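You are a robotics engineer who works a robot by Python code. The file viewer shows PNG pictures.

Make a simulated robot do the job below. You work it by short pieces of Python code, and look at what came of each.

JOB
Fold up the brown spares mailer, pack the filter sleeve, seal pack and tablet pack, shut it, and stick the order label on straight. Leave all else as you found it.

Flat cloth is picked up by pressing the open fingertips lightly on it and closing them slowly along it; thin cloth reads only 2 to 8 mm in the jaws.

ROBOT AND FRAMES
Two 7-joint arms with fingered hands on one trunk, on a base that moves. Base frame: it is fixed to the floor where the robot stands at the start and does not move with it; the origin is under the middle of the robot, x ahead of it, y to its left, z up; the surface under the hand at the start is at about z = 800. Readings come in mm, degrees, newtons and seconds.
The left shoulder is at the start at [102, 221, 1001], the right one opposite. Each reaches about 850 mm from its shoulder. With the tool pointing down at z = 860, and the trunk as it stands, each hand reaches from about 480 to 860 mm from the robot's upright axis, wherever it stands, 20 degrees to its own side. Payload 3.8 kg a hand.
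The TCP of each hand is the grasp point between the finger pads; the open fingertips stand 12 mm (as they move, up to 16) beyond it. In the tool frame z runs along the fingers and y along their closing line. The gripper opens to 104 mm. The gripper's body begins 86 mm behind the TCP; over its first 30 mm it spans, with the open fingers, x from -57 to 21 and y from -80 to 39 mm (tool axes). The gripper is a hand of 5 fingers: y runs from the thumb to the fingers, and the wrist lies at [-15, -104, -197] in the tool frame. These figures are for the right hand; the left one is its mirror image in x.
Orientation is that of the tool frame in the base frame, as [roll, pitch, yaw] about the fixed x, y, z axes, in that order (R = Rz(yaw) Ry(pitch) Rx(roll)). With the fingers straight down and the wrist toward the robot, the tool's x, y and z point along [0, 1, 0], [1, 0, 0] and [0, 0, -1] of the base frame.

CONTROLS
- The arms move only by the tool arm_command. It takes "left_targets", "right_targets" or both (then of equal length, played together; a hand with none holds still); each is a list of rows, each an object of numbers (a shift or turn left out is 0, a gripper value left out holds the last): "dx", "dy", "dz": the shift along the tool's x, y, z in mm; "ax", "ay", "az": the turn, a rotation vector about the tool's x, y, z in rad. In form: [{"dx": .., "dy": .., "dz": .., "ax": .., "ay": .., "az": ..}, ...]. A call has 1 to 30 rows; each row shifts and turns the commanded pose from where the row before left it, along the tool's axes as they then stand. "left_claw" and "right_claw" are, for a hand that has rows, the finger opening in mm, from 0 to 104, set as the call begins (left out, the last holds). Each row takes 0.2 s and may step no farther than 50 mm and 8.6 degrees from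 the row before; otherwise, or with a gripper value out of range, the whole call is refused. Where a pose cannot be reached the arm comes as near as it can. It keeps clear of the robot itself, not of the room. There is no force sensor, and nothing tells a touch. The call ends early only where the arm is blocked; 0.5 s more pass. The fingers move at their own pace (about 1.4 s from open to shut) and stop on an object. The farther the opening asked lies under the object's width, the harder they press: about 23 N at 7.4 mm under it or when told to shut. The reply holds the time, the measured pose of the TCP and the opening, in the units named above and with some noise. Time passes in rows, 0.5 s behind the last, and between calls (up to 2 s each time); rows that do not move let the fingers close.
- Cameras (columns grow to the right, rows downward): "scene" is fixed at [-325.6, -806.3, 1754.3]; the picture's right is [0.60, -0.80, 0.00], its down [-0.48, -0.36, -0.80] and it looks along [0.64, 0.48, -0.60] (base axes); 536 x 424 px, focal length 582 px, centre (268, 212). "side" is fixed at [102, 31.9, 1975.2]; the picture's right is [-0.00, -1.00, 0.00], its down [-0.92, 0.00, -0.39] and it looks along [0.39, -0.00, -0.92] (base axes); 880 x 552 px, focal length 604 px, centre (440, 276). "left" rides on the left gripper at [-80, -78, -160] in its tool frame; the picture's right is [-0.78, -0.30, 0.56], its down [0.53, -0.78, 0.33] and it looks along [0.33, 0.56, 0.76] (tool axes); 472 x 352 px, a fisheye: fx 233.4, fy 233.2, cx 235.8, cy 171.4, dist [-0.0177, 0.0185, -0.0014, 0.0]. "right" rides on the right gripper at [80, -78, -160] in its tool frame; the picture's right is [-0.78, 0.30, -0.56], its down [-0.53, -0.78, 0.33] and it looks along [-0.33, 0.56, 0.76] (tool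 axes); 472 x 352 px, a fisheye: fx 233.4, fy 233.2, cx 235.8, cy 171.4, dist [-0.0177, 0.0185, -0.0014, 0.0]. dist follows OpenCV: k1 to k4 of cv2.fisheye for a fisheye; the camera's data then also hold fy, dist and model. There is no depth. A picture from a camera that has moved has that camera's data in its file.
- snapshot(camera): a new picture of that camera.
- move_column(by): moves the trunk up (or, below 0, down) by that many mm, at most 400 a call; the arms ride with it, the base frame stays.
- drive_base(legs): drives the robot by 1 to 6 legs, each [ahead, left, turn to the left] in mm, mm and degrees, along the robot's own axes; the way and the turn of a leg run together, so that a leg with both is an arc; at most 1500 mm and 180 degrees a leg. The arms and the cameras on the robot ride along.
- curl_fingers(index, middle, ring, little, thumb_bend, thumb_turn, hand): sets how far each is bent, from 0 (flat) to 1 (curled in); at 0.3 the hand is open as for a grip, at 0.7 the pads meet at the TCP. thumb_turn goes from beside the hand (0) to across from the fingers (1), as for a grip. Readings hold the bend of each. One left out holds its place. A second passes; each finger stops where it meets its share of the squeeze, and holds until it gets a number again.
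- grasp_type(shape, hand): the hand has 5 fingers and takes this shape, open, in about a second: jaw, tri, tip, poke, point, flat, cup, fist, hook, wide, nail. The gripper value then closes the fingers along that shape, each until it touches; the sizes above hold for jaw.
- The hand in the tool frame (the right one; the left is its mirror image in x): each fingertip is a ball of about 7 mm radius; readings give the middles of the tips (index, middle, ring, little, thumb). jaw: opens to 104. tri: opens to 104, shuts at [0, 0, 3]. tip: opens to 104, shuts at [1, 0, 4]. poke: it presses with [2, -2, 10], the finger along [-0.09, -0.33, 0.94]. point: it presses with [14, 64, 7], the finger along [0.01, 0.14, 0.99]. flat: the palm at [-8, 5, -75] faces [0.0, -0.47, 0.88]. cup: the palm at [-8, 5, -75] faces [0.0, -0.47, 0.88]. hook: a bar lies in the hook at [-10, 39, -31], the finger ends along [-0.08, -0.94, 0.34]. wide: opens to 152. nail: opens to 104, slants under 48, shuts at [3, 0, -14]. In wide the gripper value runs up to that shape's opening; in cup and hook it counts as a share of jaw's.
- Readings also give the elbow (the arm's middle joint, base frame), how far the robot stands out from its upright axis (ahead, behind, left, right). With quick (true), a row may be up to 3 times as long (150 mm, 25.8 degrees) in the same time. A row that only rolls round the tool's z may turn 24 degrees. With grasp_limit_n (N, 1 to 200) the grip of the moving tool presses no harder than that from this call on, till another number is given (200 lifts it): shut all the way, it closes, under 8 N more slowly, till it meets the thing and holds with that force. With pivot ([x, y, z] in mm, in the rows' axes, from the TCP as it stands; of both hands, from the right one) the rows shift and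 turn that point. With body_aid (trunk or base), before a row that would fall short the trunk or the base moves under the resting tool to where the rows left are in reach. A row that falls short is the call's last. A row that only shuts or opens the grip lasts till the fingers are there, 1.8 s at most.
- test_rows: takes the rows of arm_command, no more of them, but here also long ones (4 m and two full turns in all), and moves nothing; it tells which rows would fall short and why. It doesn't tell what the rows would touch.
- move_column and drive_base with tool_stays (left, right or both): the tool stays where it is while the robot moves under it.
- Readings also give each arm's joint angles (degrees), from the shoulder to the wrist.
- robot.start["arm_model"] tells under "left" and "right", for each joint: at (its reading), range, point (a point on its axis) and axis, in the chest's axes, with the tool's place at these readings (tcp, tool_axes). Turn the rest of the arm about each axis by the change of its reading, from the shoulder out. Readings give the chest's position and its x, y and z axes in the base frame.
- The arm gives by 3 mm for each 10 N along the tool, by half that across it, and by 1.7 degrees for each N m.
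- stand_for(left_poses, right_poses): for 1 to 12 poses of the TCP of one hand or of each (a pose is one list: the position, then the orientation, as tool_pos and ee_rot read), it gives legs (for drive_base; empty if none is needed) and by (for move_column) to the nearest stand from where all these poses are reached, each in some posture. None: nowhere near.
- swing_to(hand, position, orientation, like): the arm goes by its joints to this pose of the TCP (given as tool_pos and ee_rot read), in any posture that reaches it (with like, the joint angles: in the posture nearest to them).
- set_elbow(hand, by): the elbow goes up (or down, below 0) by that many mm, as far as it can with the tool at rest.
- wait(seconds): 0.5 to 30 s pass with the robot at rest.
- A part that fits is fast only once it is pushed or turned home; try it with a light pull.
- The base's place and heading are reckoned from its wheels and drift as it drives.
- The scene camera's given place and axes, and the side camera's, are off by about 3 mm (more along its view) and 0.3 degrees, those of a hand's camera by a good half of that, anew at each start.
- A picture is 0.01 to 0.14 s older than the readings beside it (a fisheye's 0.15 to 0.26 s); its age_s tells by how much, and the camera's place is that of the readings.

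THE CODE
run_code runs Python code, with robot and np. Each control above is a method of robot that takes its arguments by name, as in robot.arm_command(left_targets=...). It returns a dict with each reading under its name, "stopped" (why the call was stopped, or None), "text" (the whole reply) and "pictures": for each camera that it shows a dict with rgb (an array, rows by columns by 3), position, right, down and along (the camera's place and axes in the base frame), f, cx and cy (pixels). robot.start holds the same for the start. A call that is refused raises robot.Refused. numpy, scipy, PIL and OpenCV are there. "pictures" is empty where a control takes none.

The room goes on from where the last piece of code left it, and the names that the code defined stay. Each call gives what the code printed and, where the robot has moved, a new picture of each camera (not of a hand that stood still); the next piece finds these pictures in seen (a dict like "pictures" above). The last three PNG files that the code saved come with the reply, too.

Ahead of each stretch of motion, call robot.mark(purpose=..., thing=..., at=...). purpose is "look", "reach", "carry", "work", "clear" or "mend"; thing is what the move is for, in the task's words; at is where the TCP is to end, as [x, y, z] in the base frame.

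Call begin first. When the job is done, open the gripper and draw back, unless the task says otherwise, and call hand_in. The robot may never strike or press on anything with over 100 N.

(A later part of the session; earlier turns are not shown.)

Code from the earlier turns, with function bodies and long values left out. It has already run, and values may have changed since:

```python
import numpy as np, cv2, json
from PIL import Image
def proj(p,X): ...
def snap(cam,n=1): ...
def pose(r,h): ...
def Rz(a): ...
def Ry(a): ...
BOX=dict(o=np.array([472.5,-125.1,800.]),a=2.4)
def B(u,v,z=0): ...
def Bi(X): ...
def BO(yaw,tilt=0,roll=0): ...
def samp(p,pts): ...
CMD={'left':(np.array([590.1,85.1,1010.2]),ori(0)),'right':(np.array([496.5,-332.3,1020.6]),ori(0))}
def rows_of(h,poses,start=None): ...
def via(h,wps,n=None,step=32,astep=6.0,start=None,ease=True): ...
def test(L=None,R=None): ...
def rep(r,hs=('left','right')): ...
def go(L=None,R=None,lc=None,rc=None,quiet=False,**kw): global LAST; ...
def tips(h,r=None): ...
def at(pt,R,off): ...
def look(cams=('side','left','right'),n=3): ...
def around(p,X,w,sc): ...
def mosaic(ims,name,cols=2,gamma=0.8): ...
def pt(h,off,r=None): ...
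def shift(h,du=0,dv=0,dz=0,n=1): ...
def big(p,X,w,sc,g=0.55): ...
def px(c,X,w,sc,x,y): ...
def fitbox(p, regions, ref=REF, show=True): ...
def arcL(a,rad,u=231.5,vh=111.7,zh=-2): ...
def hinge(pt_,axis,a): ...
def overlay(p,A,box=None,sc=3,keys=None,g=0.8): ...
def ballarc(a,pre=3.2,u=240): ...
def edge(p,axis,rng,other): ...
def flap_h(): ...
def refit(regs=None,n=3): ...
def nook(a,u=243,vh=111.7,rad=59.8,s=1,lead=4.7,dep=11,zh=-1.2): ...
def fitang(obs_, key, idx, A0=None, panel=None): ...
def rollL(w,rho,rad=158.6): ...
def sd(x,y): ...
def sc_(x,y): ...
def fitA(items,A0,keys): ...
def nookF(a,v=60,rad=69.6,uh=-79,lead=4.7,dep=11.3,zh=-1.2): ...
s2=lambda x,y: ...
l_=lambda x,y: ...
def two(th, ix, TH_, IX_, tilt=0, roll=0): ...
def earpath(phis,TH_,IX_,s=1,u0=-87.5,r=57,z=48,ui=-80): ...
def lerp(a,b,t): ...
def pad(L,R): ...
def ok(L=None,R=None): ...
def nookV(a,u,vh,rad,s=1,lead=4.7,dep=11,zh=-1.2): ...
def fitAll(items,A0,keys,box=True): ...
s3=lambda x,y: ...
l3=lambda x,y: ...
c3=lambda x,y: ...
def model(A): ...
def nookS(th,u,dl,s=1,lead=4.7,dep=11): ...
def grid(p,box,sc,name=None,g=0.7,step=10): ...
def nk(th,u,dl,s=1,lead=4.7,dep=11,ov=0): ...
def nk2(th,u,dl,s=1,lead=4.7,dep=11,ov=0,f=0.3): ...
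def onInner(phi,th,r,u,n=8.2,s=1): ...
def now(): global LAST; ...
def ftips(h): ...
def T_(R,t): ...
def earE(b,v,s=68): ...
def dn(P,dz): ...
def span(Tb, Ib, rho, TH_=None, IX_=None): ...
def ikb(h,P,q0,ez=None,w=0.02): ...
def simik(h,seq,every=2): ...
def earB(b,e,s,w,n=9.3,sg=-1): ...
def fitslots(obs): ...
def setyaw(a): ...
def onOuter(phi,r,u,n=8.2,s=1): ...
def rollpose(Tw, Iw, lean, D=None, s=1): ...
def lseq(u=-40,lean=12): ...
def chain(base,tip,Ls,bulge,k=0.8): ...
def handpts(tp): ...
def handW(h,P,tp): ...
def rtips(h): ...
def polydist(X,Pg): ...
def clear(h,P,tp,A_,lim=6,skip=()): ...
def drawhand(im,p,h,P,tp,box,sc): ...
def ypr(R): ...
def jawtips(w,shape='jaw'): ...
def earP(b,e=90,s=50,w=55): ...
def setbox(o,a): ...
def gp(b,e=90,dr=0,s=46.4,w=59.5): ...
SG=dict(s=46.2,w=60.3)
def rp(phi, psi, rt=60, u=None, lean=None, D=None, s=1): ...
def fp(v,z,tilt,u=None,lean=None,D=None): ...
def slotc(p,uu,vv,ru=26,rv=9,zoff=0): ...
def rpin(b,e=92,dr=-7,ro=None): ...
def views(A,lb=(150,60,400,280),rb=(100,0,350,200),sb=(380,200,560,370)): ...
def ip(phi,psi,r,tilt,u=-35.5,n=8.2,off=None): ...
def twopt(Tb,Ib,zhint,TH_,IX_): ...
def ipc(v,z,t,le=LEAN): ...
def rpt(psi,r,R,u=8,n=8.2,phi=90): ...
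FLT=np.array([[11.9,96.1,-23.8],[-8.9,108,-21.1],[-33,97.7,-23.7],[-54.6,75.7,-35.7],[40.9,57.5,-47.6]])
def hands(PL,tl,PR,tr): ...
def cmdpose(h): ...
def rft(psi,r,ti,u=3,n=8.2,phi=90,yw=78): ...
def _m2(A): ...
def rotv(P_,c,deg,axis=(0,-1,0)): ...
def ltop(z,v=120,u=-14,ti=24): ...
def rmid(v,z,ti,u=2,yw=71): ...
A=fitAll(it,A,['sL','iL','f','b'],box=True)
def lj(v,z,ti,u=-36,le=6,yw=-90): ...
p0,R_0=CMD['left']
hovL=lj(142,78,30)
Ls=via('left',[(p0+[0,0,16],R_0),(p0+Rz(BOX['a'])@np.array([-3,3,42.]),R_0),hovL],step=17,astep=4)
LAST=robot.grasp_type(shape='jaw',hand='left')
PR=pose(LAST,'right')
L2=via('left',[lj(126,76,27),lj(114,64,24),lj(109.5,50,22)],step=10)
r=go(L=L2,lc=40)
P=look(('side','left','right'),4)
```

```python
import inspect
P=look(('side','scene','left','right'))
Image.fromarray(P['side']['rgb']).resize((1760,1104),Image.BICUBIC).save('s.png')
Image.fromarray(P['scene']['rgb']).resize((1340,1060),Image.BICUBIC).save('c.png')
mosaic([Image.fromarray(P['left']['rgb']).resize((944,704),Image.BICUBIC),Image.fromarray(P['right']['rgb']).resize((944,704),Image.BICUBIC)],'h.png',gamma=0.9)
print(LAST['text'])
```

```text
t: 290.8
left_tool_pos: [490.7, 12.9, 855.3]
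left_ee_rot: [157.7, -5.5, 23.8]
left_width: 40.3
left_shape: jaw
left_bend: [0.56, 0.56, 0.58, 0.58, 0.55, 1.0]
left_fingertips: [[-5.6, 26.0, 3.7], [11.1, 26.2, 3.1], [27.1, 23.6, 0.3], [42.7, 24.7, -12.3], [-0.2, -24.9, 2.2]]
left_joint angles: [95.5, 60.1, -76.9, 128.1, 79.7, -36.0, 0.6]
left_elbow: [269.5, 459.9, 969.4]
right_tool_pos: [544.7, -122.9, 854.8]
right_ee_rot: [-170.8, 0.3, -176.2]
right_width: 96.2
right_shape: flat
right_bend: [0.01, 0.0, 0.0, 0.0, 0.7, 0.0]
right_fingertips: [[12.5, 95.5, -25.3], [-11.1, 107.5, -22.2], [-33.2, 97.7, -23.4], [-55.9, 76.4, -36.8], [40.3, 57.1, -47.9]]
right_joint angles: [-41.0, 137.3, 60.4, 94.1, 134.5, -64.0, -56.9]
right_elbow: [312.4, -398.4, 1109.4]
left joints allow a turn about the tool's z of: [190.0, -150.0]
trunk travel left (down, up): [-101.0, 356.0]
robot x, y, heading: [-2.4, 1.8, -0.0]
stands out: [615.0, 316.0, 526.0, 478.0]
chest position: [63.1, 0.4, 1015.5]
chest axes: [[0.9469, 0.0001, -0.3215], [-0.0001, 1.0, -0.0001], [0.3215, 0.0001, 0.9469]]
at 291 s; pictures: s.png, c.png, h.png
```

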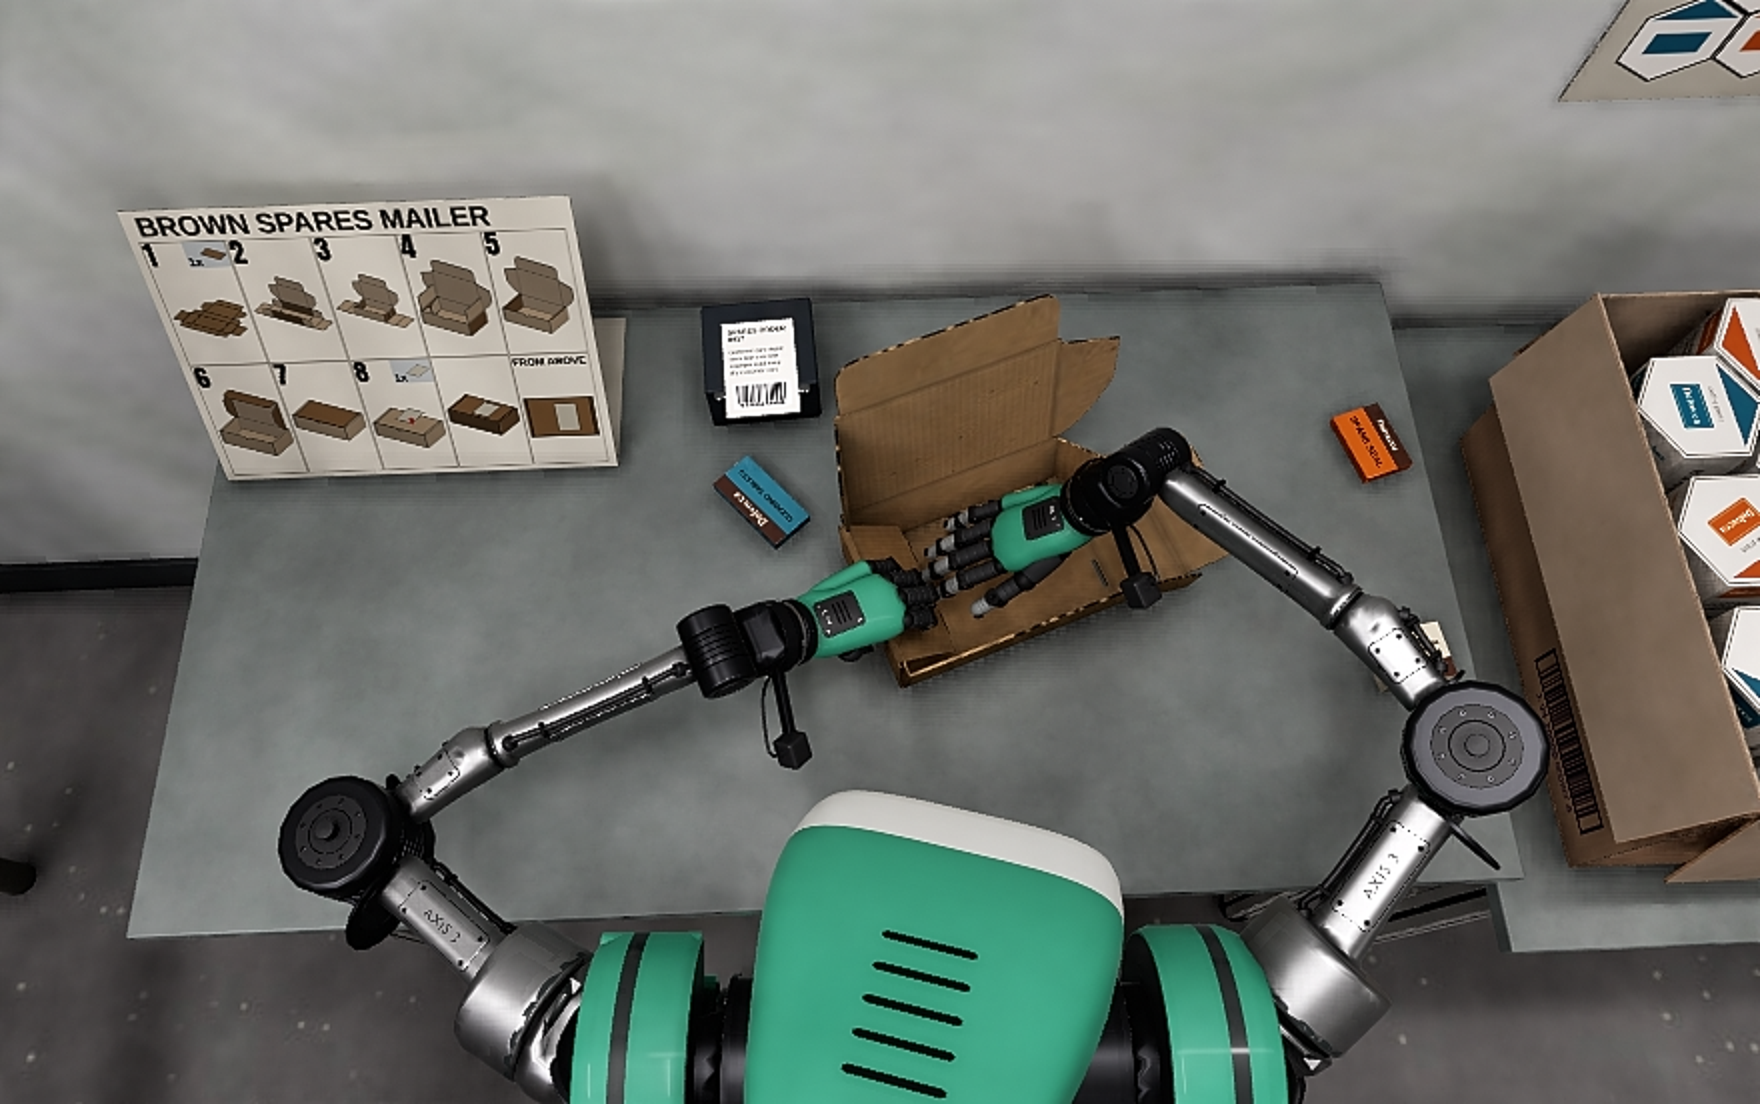

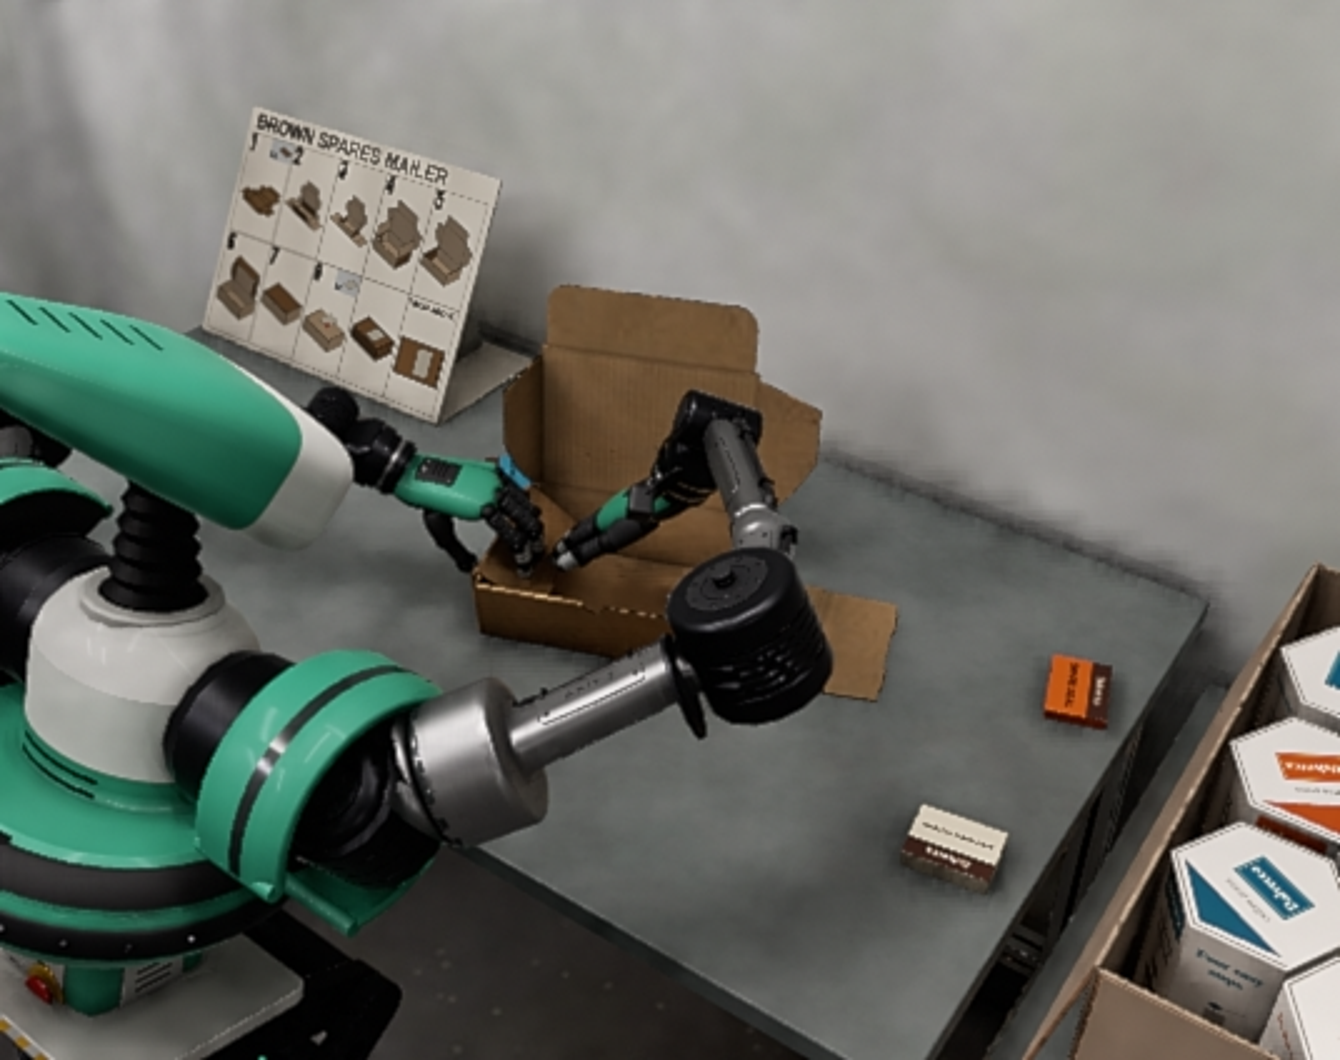

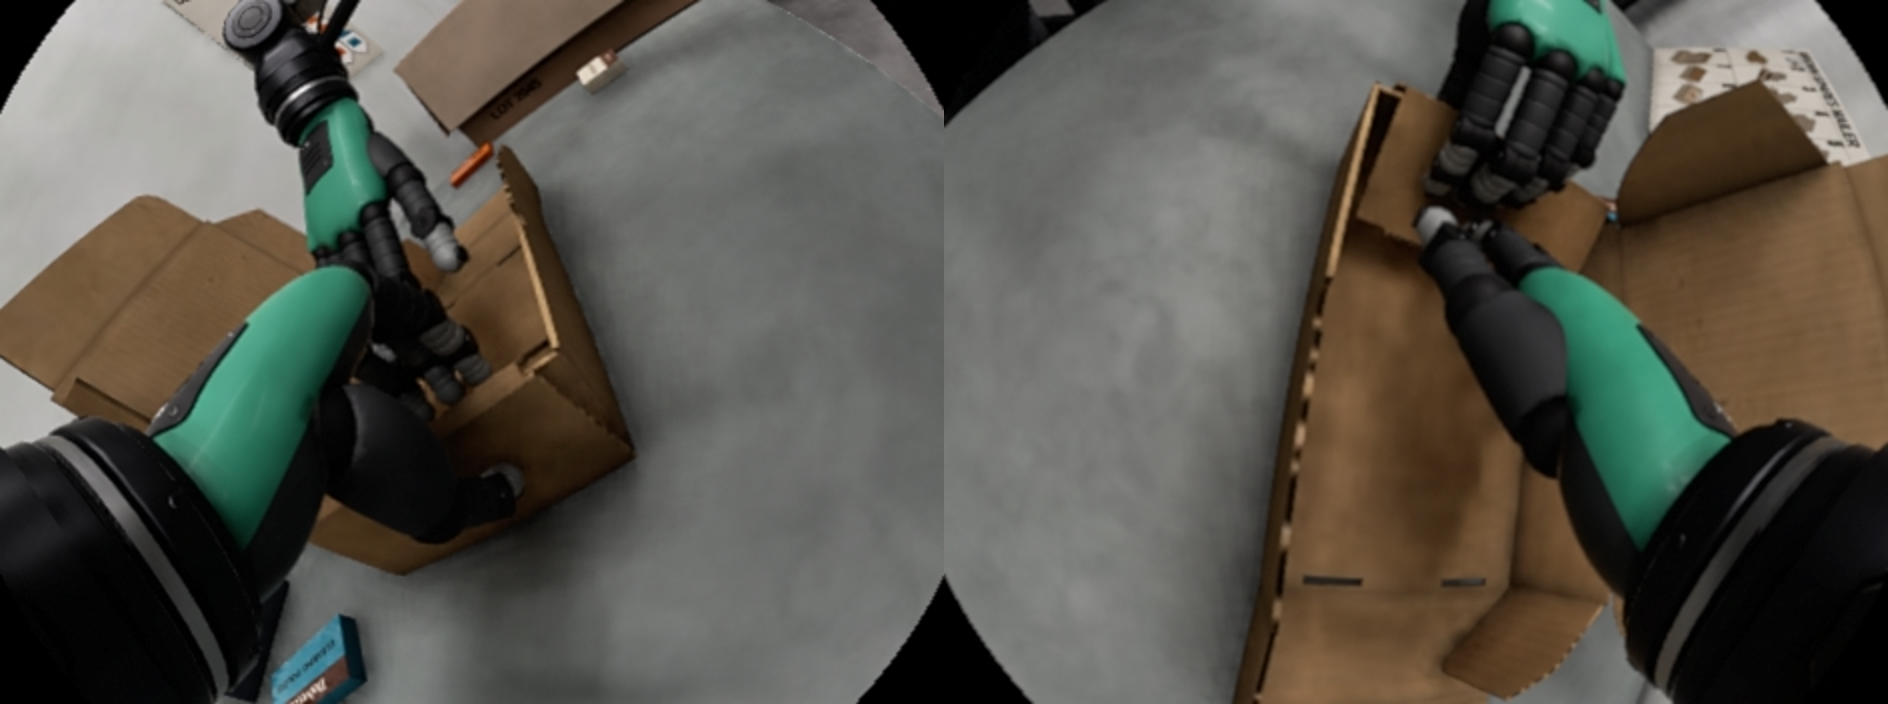

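```python
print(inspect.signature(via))
CMD['right']=cmdpose('right') if False else CMD['right']
rep(LAST)
THo=np.array([0,-8-52*56/104,2.5])
def thp(u,v,z,yw=78,ti=6,ro=-27,w=56): return at(B(u,v,z),BO(yw,ti,ro),(0,-8-52*w/104,2.5))
W1=shift('right',0,-25,25)[0]
hovR=thp(40,-190,120)
dnR=thp(42,-188,54)
sw1=thp(38,-160,54,yw=81)
fin=rpin(82,88,0)
tl=rtips('left');PL=pose(LAST,'left')
for nm_,Pq,tp in [('W1',W1,FLT),('hovflat',hovR,FLT),('hov',hovR,jawtips(104,'tri')),('hov56',hovR,jawtips(56,'tri')),('mid',lerp(hovR,dnR,0.5),jawtips(56,'tri')),('dn',dnR,jawtips(56,'tri')),('fin',fin,jawtips(2,'tri'))]:
    print(nm_,Bi(Pq[0]),clear('right',Pq,tp,A,10),hands(PL,tl,Pq,tp))
test(R=[W1,hovR,dnR,sw1,fin,rpin(94)][:2])
r=robot.test_rows(right_targets=rows_of('right',[W1,hovR,dnR,sw1,fin,rpin(94)]));print(r['text'])
```

```text
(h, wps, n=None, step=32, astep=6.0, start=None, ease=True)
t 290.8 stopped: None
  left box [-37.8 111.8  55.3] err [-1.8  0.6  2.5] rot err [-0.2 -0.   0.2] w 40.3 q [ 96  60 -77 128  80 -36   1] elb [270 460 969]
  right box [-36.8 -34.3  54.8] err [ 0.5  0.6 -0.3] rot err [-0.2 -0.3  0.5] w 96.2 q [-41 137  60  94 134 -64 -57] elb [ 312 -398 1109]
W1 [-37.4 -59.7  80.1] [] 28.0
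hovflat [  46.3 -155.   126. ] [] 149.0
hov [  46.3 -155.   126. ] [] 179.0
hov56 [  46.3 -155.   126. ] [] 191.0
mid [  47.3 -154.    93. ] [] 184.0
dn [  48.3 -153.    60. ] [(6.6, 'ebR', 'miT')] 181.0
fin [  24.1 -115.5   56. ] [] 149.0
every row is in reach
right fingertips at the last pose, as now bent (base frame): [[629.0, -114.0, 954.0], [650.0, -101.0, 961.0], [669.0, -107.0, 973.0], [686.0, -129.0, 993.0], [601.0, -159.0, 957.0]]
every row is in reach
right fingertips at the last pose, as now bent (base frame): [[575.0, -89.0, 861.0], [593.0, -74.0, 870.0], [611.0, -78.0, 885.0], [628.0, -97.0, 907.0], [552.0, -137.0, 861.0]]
at 291 s; pictures: scene, side
```

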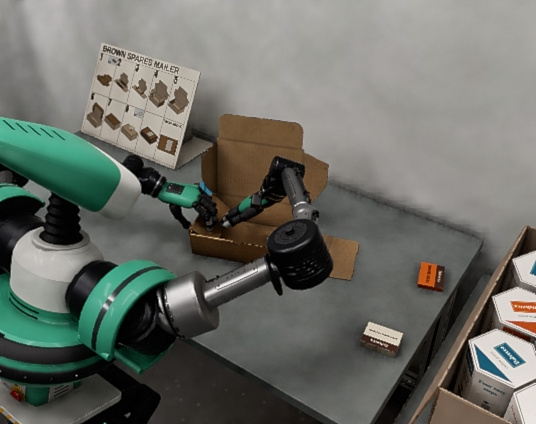

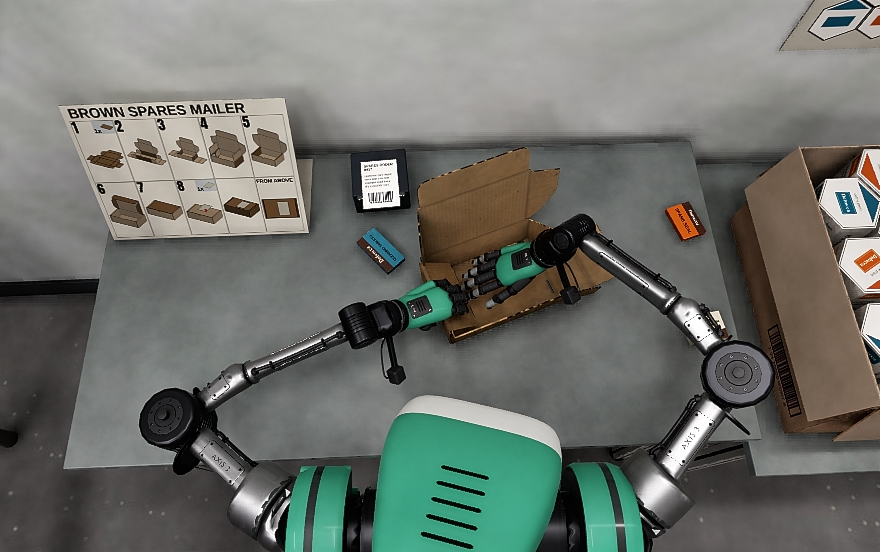

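```python
Rs=via('right',[W1,hovR])
print(len(Rs),[ (clear('right',q,FLT,A,8)[:1]) for q in Rs])
robot.mark(purpose='reach',thing='right back ear of the brown spares mailer',at=fin[0].round(0).tolist())
go(R=Rs)
LAST=robot.grasp_type(shape='tri',hand='right');rep(LAST)
P=look(('side','left','right','scene'))
mosaic([overlay(P['right'],A,(100,60,400,300),3,keys=['ebR','b','slotR']),overlay(P['side'],A,(400,130,640,360),3.2)],'a.png',gamma=0.9)
```

```text
8 [[], [], [], [], [], [], [], []]
t 293.8 stopped: None
  right box [  48.2 -153.3  125.3] err [ 1.2  2.3 -0.7] rot err [-0.3  0.2  0.4] w 96.2 q [-49 130  72  73 144 -63 -95] elb [ 299 -426 1075]
t 294.7 stopped: None
  left box [-37.8 111.4  54.8] err [-1.6  0.2  2. ] rot err [-0.2 -0.2  0.2] w 38.7 q [ 95  60 -77 128  80 -36   0] elb [266 463 971]
  right box [  48.3 -153.4  125.2] err [ 1.3  2.2 -0.8] rot err [-0.3  0.2  0.4] w 100.0 q [-49 130  72  73 144 -63 -95] elb [ 299 -426 1075]
at 295 s; pictures: scene, right, side, a.png
```

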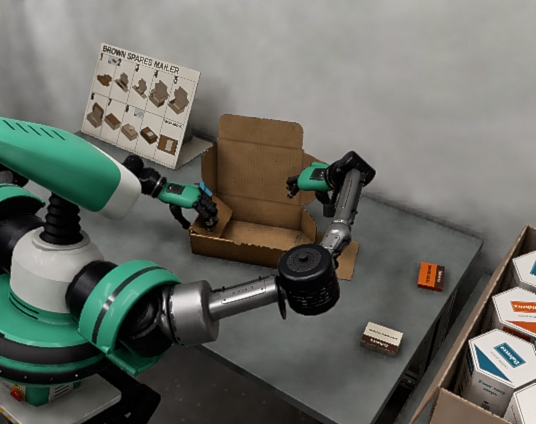

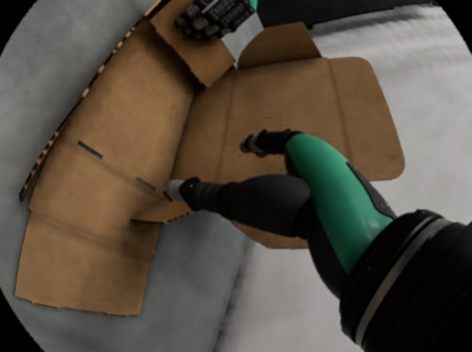

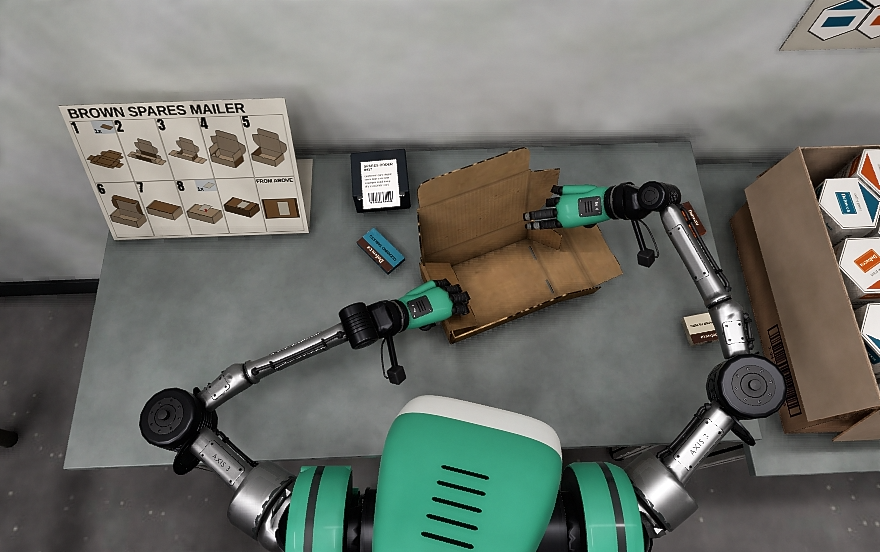

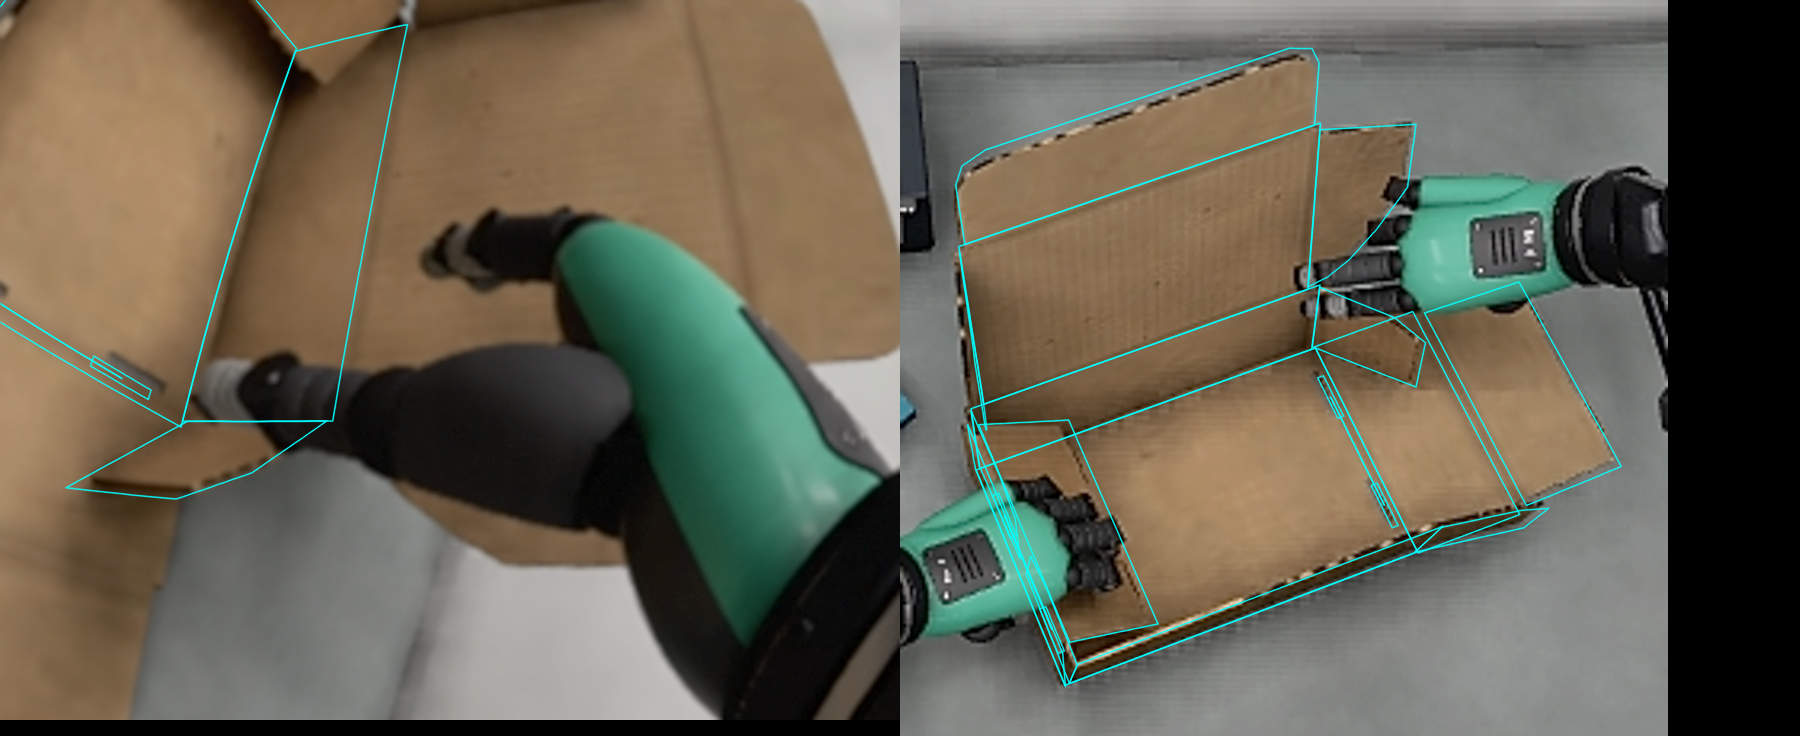

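```python
P['right']=snap('right',5)
grid(P['right'],(0,100,260,330),5,'a.png',g=0.8)
M=model(A)
for k in ['slotRc','sR','iR','ebR','b']: 
    if k in M: print(k,M[k].round(0).tolist(),proj(P['right'],np.array([B(*x) for x in M[k]])).round(1).tolist())
print(M.keys())
```

```text
slotRc [[-42.0, -117.0, 0.0], [42.0, -117.0, 0.0], [42.0, -117.0, 0.0]] [[83.5, 150.4], [140.4, 185.9], [140.4, 186.0]]
sR [[-80.0, -123.0, 0.0], [-80.0, -196.0, 0.0], [80.0, -196.0, 0.0], [80.0, -123.0, 0.0]] [[51.5, 135.7], [19.9, 208.3], [148.5, 257.9], [160.7, 202.4]]
iR [[-76.0, -204.0, 0.0], [-74.0, -274.0, 0.0], [74.0, -274.0, 0.0], [76.0, -204.0, 0.0]] [[21.3, 217.8], [4.6, 297.3], [134.2, 318.5], [144.9, 262.7]]
ebR [[79.0, -120.0, 3.0], [24.0, -169.0, 11.0], [31.0, -169.0, 63.0], [51.0, -154.0, 74.0], [89.0, -120.0, 70.0]] [[162.4, 200.2], [121.8, 222.4], [158.5, 226.2], [183.8, 217.4], [208.8, 200.2]]
b [[79.0, -120.0, 0.0], [90.0, -120.0, 73.0], [90.0, 120.0, 73.0], [79.0, 120.0, 0.0]] [[160.7, 200.2], [210.7, 200.1], [235.6, 68.0], [198.4, 76.9]]
dict_keys(['base', 'f', 'b', 'l', 't', 'dL', 'efL', 'ebL', 'sL', 'iL', 'slotL0', 'slotL1', 'dR', 'efR', 'ebR', 'sR', 'iR', 'slotR0', 'slotR1', 'slotRc', 'slotLc'])
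at 295 s; pictures: a.png
```

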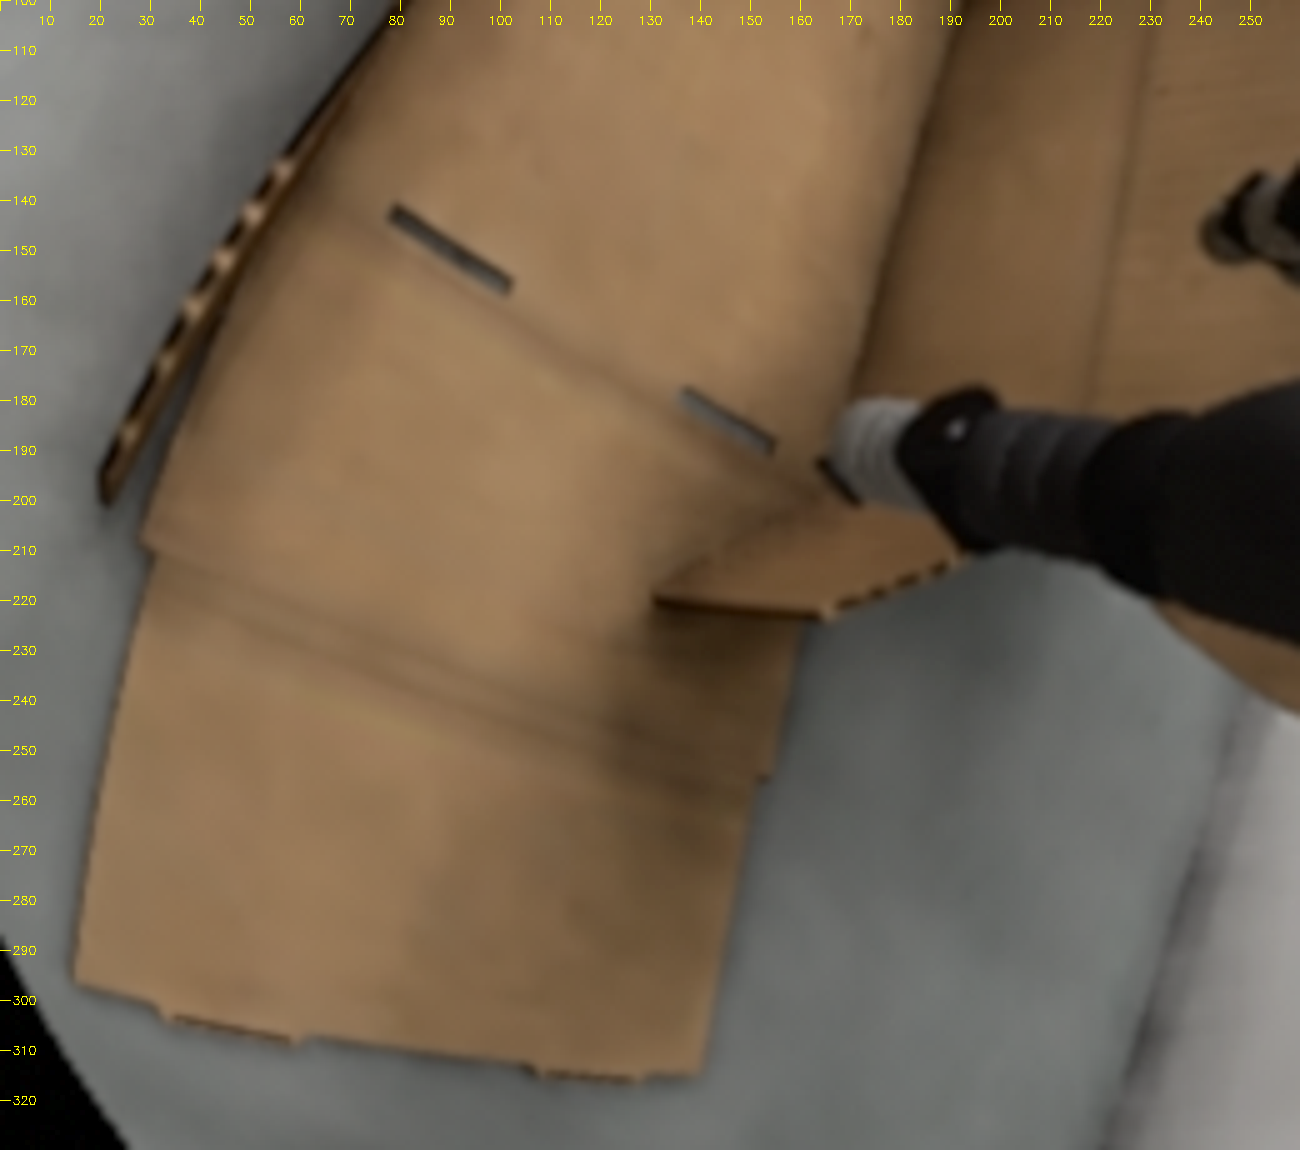

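```python
def drawtips(p,box,sc,hs=('left','right'),im=None):
    im=np.array(im if im is not None else grid(p,box,sc,g=0.8))
    for h in hs:
        X=np.array([B(*t) for t in tips(h)])
        for (u,v) in proj(p,X): cv2.circle(im,(int((u-box[0])*sc),int((v-box[1])*sc)),4,(255,0,0),1,cv2.LINE_AA)
    return Image.fromarray(im)
P=look(('side','scene','left','right'),5)
mosaic([drawtips(P['side'],(500,170,600,250),9),drawtips(P['side'],(400,265,500,345),9),overlay(P['left'],A,(120,40,420,280),3),drawtips(P['scene'],(250,140,350,220),9)],'a.png',gamma=1)
Bk=dict(BOX);Bk['o']=BOX['o'].copy()
pr=P['right']
items=[((pr,90.5,150),'slotRc',0),((pr,145.5,183.8),'slotRc',1),((pr,28.5,209),'sR',1),((pr,153.5,256),'sR',2),((pr,14.8,296),'iR',1),((pr,140,315),'iR',2),((pr,130.5,220),'ebR',1),((pr,165,223),'ebR',2)]
A2=fitAll(items,A,['b','ebR'])
BOXR=dict(o=BOX['o'].copy(),a=BOX['a']);BOX.update(Bk)
print(pr['position'],pr.get('age_s'), pose(LAST,'right')[0]+pose(LAST,'right')[1]@np.array([80,-78,-160]))
```

```text
{'o': array([570.2, -71.5, 800. ]), 'a': np.float64(21.936917077659565)} {'dL': 76, 'b': 81.2, 'l': -3, 'f': 82, 'efL': 90, 'efR': -8, 'ebL': 90, 'iL': 124.5, 'sL': 87.5, 'ebR': 49.7} res [-0.4  0.6  0.1  0.9  0.3 -0.7  0.4 -0.8 -0.3  0.1  0.5 -0.2 -2.2 -0.   0.4  0.2]
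[ 541.1 -313.1 1025.5] 0.223 [ 540.6 -314.1 1023.8]
at 295 s; pictures: a.png
```

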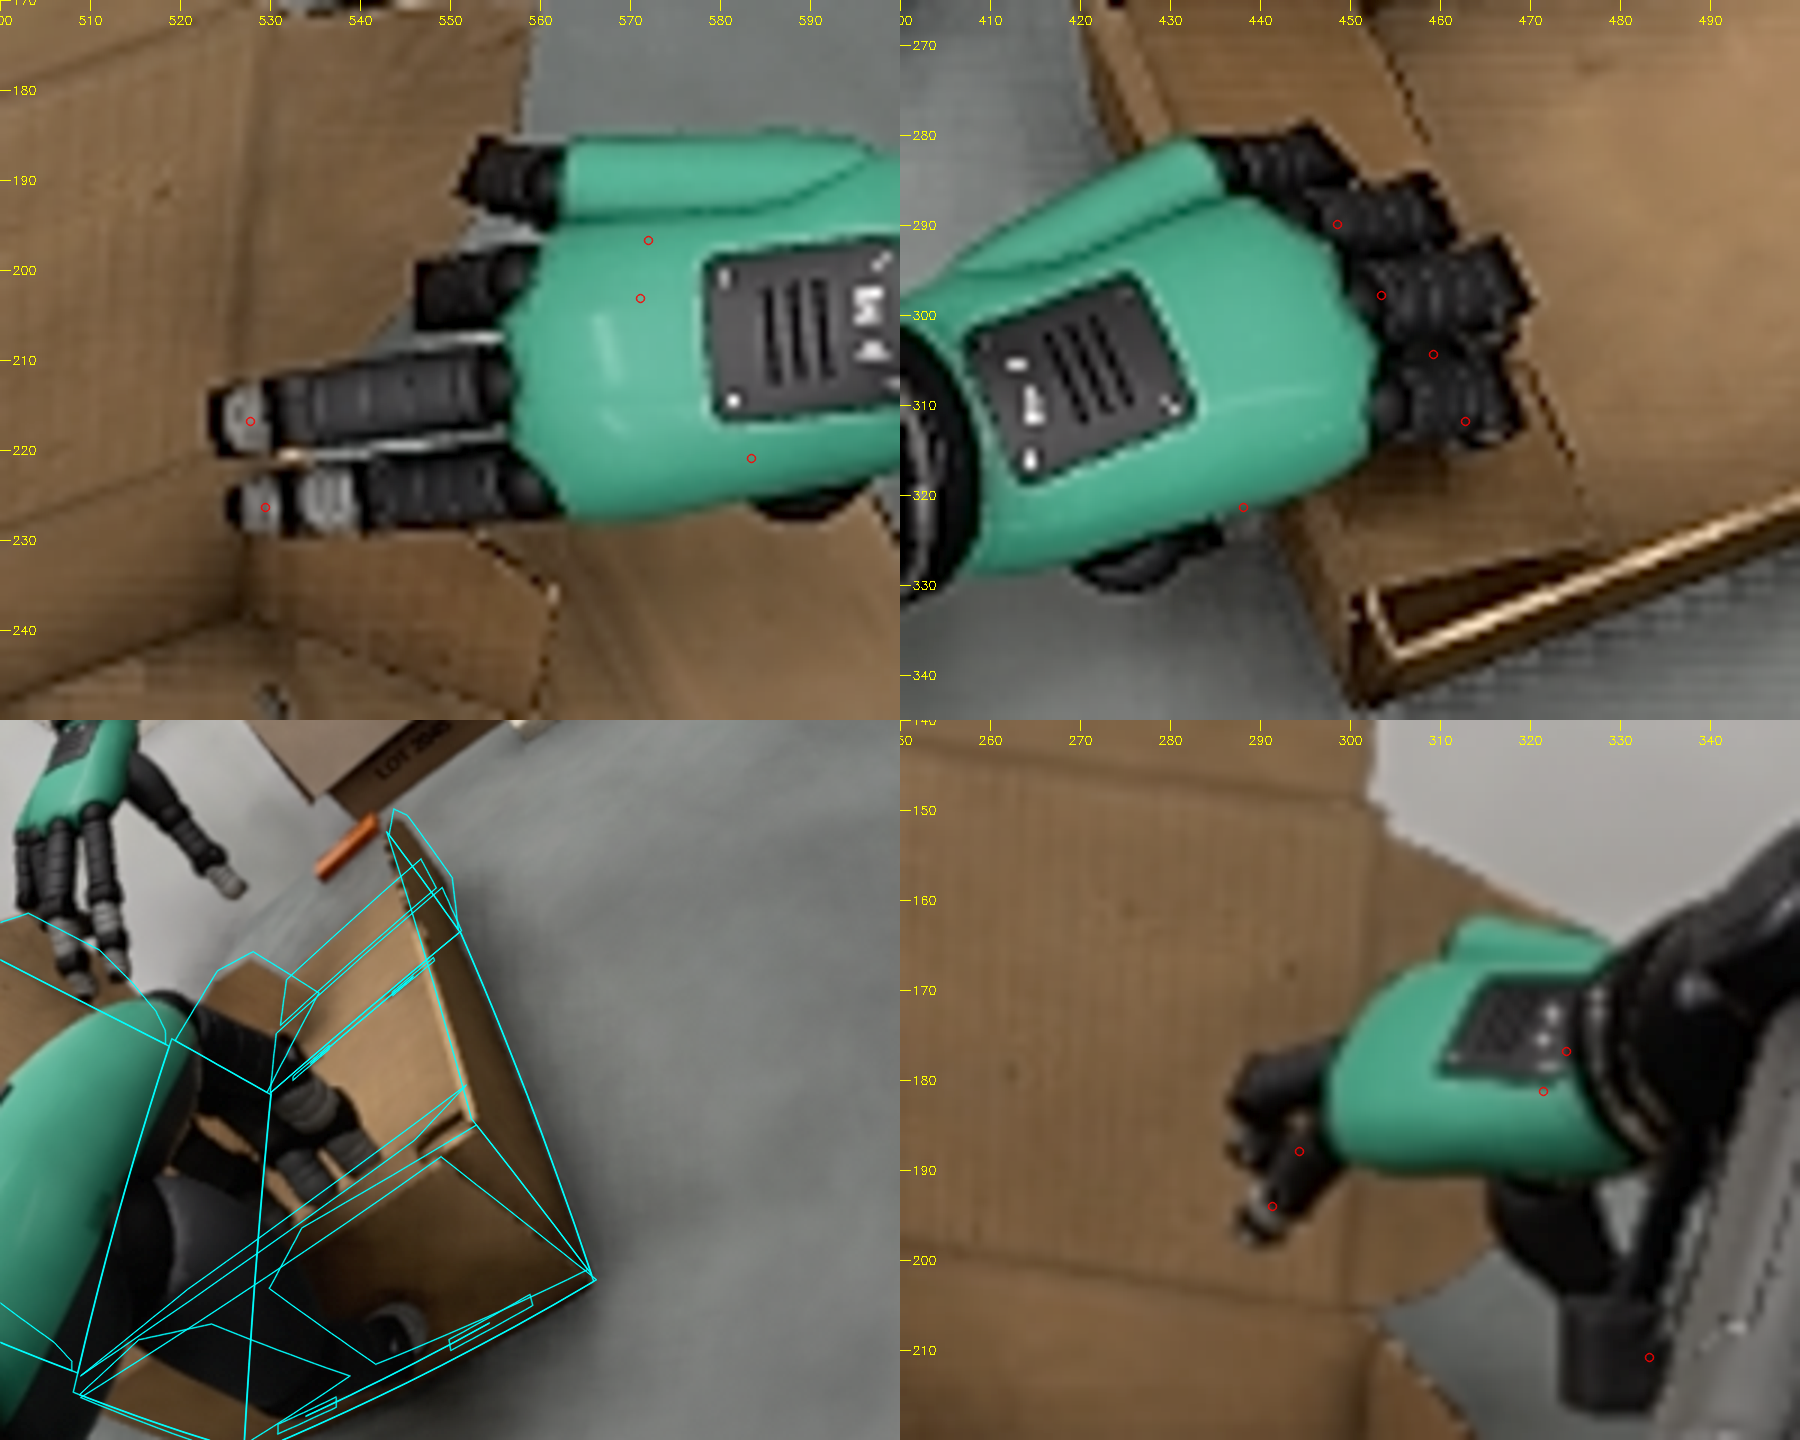

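```python
P['side']=snap('side',8)
mosaic([grid(P['side'],(515,215,635,315),8,g=0.75),overlay(P['side'],A,(515,215,635,315),8)],'a.png',gamma=1)
print([slotc(P['side'],uu,-117) for uu in (-42,42)],[slotc(P['right'],uu,-117,rv=12) for uu in (-42,42)])
```

```text
[(np.float64(-38.5), np.float64(-116.5), -32.7), (np.float64(46.5), np.float64(-115.5), -19.2)] [(np.float64(-35.0), np.float64(-112.5), -52.8), (np.float64(49.5), np.float64(-111.0), -27.3)]
at 295 s; pictures: a.png
```

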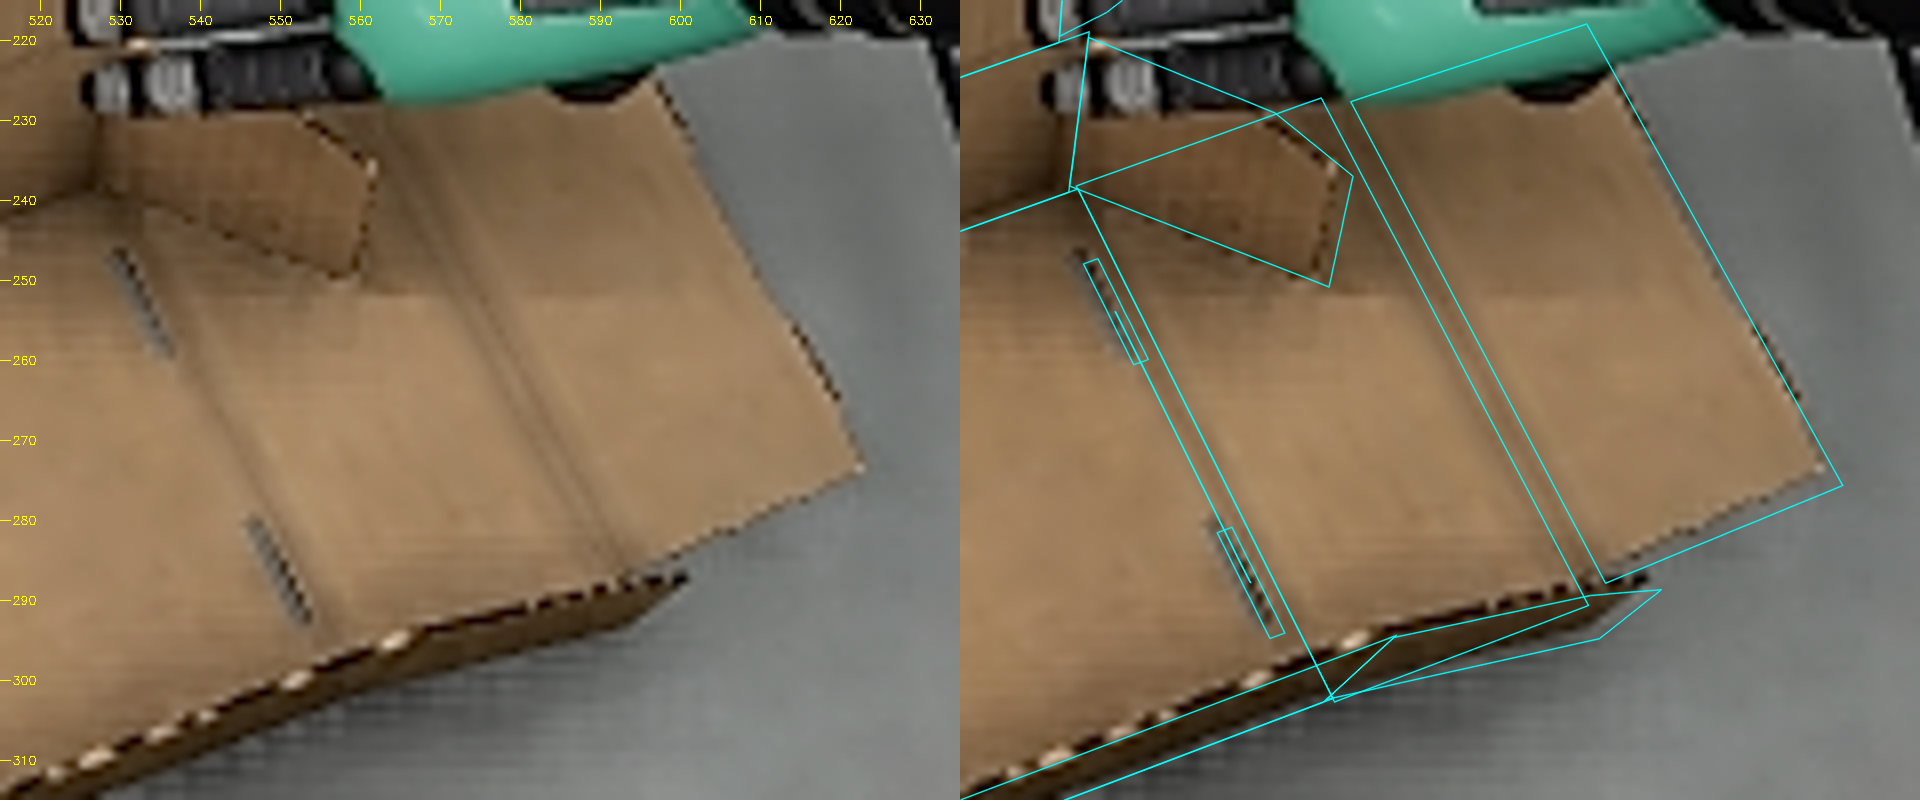

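```python
ps=P['side']
sl=[proj(ps,B(-38.5,-116.5,0))[0],proj(ps,B(46.5,-115.5,0))[0]]
items=[((ps,*sl[0]),'slotRc',0),((ps,*sl[1]),'slotRc',1),((ps,622.8,273.8),'iR',1),((ps,450.2,343),'sL',0),((ps,559.3,250),'ebR',1),((ps,562.2,235.6),'ebR',2)]
print(model(A)['sL'].round(0))
A=fitAll(items,A,['ebR']);A['b']=81.3;A['ebR']=49.3
SG0=dict(SG)
def thp(u,v,z,yw=78,ti=6,ro=-27,w=56): return at(B(u,v,z),BO(yw,ti,ro),(0,-8-52*w/104,2.5))
dnR=thp(44,-187,54);sw1=thp(40,-160,54,yw=81)
SG=dict(s=46.2,w=58.5)
fin=rpin(81.5,89,0)
for nm_,Pq,tp in [('dn',dnR,jawtips(56,'tri')),('fin',fin,jawtips(2,'tri')),('94',rpin(94),jawtips(2,'tri'))]:
    print(nm_,Bi(Pq[0]),clear('right',Pq,tp,dict(A,b=90) if nm_=='94' else A,12))
print(tips('left'))
```

```text
[[-80. 123.   0.]
 [-80. 126.  73.]
 [ 80. 126.  73.]
 [ 80. 123.   0.]]
{'o': array([569.7, -74.6, 800. ]), 'a': np.float64(21.457638795220646)} {'dL': 76, 'b': 81.5, 'l': -3, 'f': 82, 'efL': 90, 'efR': -8, 'ebL': 90, 'iL': 124.5, 'sL': 87.5, 'ebR': 49.9} res [-0.6 -0.2 -0.1  0.1  0.8  0.1  0.1  0.1 -0.1 -0.3 -0.1  0.2]
dn [  50.3 -152.    60. ] [(6.2, 'ebR', 'miT')]
fin [  26.3 -114.4   56.2] []
94 [  21.4 -111.3   39.7] []
[[-46.6  84.2  60.7]
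 [-30.3  85.   61.8]
 [-14.3  90.9  65.1]
 [ -0.1  95.8  78. ]
 [-41.5 133.9  41.9]]
at 295 s; pictures: none, as the robot has not moved
```

```python
robot.mark(purpose='reach',thing='right back ear of the brown spares mailer',at=fin[0].round(0).tolist())
go(R=via('right',[lerp(hovR,dnR,0.35),dnR],n=4),rc=56)
print(tips('right'))
def thq(u,v,z,yw,ti,ro,w): return at(B(u,v,z),BO(yw,ti,ro),(0,-8-52*w/104,2.5))
mid=thq(36,-152,54,82,5,-29,20)
go(R=via('right',[mid,fin],n=6),rc=16)
print(tips('right'),rtips('right'))
P=look(('side','right','left'))
mosaic([overlay(P['right'],dict(A,ebR=88),(100,60,400,300),3,keys=['ebR','b','slotR']),overlay(P['side'],dict(A,ebR=88),(400,130,640,360),3.2)],'a.png',gamma=0.9)
```

```text
t 296.0 stopped: None
  right box [  51.8 -152.1   61.8] err [1.4 0.5 1.8] rot err [-0.3  0.1  0.2] w 59.1 q [ -56  130   71   74  144  -57 -100] elb [ 305 -426 1051]
[[  53.5 -115.6   58.1]
 [  68.1 -119.    65.5]
 [  47.2 -163.9  121.4]
 [  53.6 -167.7  132.1]
 [  45.1 -189.3   55.5]]
t 297.7 stopped: None
  right box [  26.2 -114.7   58.8] err [-0.1 -0.3  2.6] rot err [-0.7  0.1  0.5] w 14.4 q [ -55  126   71   85  142  -55 -102] elb [ 286 -440 1048]
[[  21.5  -99.8   50.9]
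 [  36.5 -101.7   60.5]
 [  19.5 -124.8  119.4]
 [  25.2 -127.1  130.8]
 [  27.1 -129.9   55.6]] [[  9.3  14.    4.7]
 [ -8.6  13.8   3.9]
 [-25.2  -6.9 -56. ]
 [-36.   -8.2 -63.1]
 [ -0.6 -15.3   3. ]]
at 298 s; pictures: scene, right, side, a.png
```

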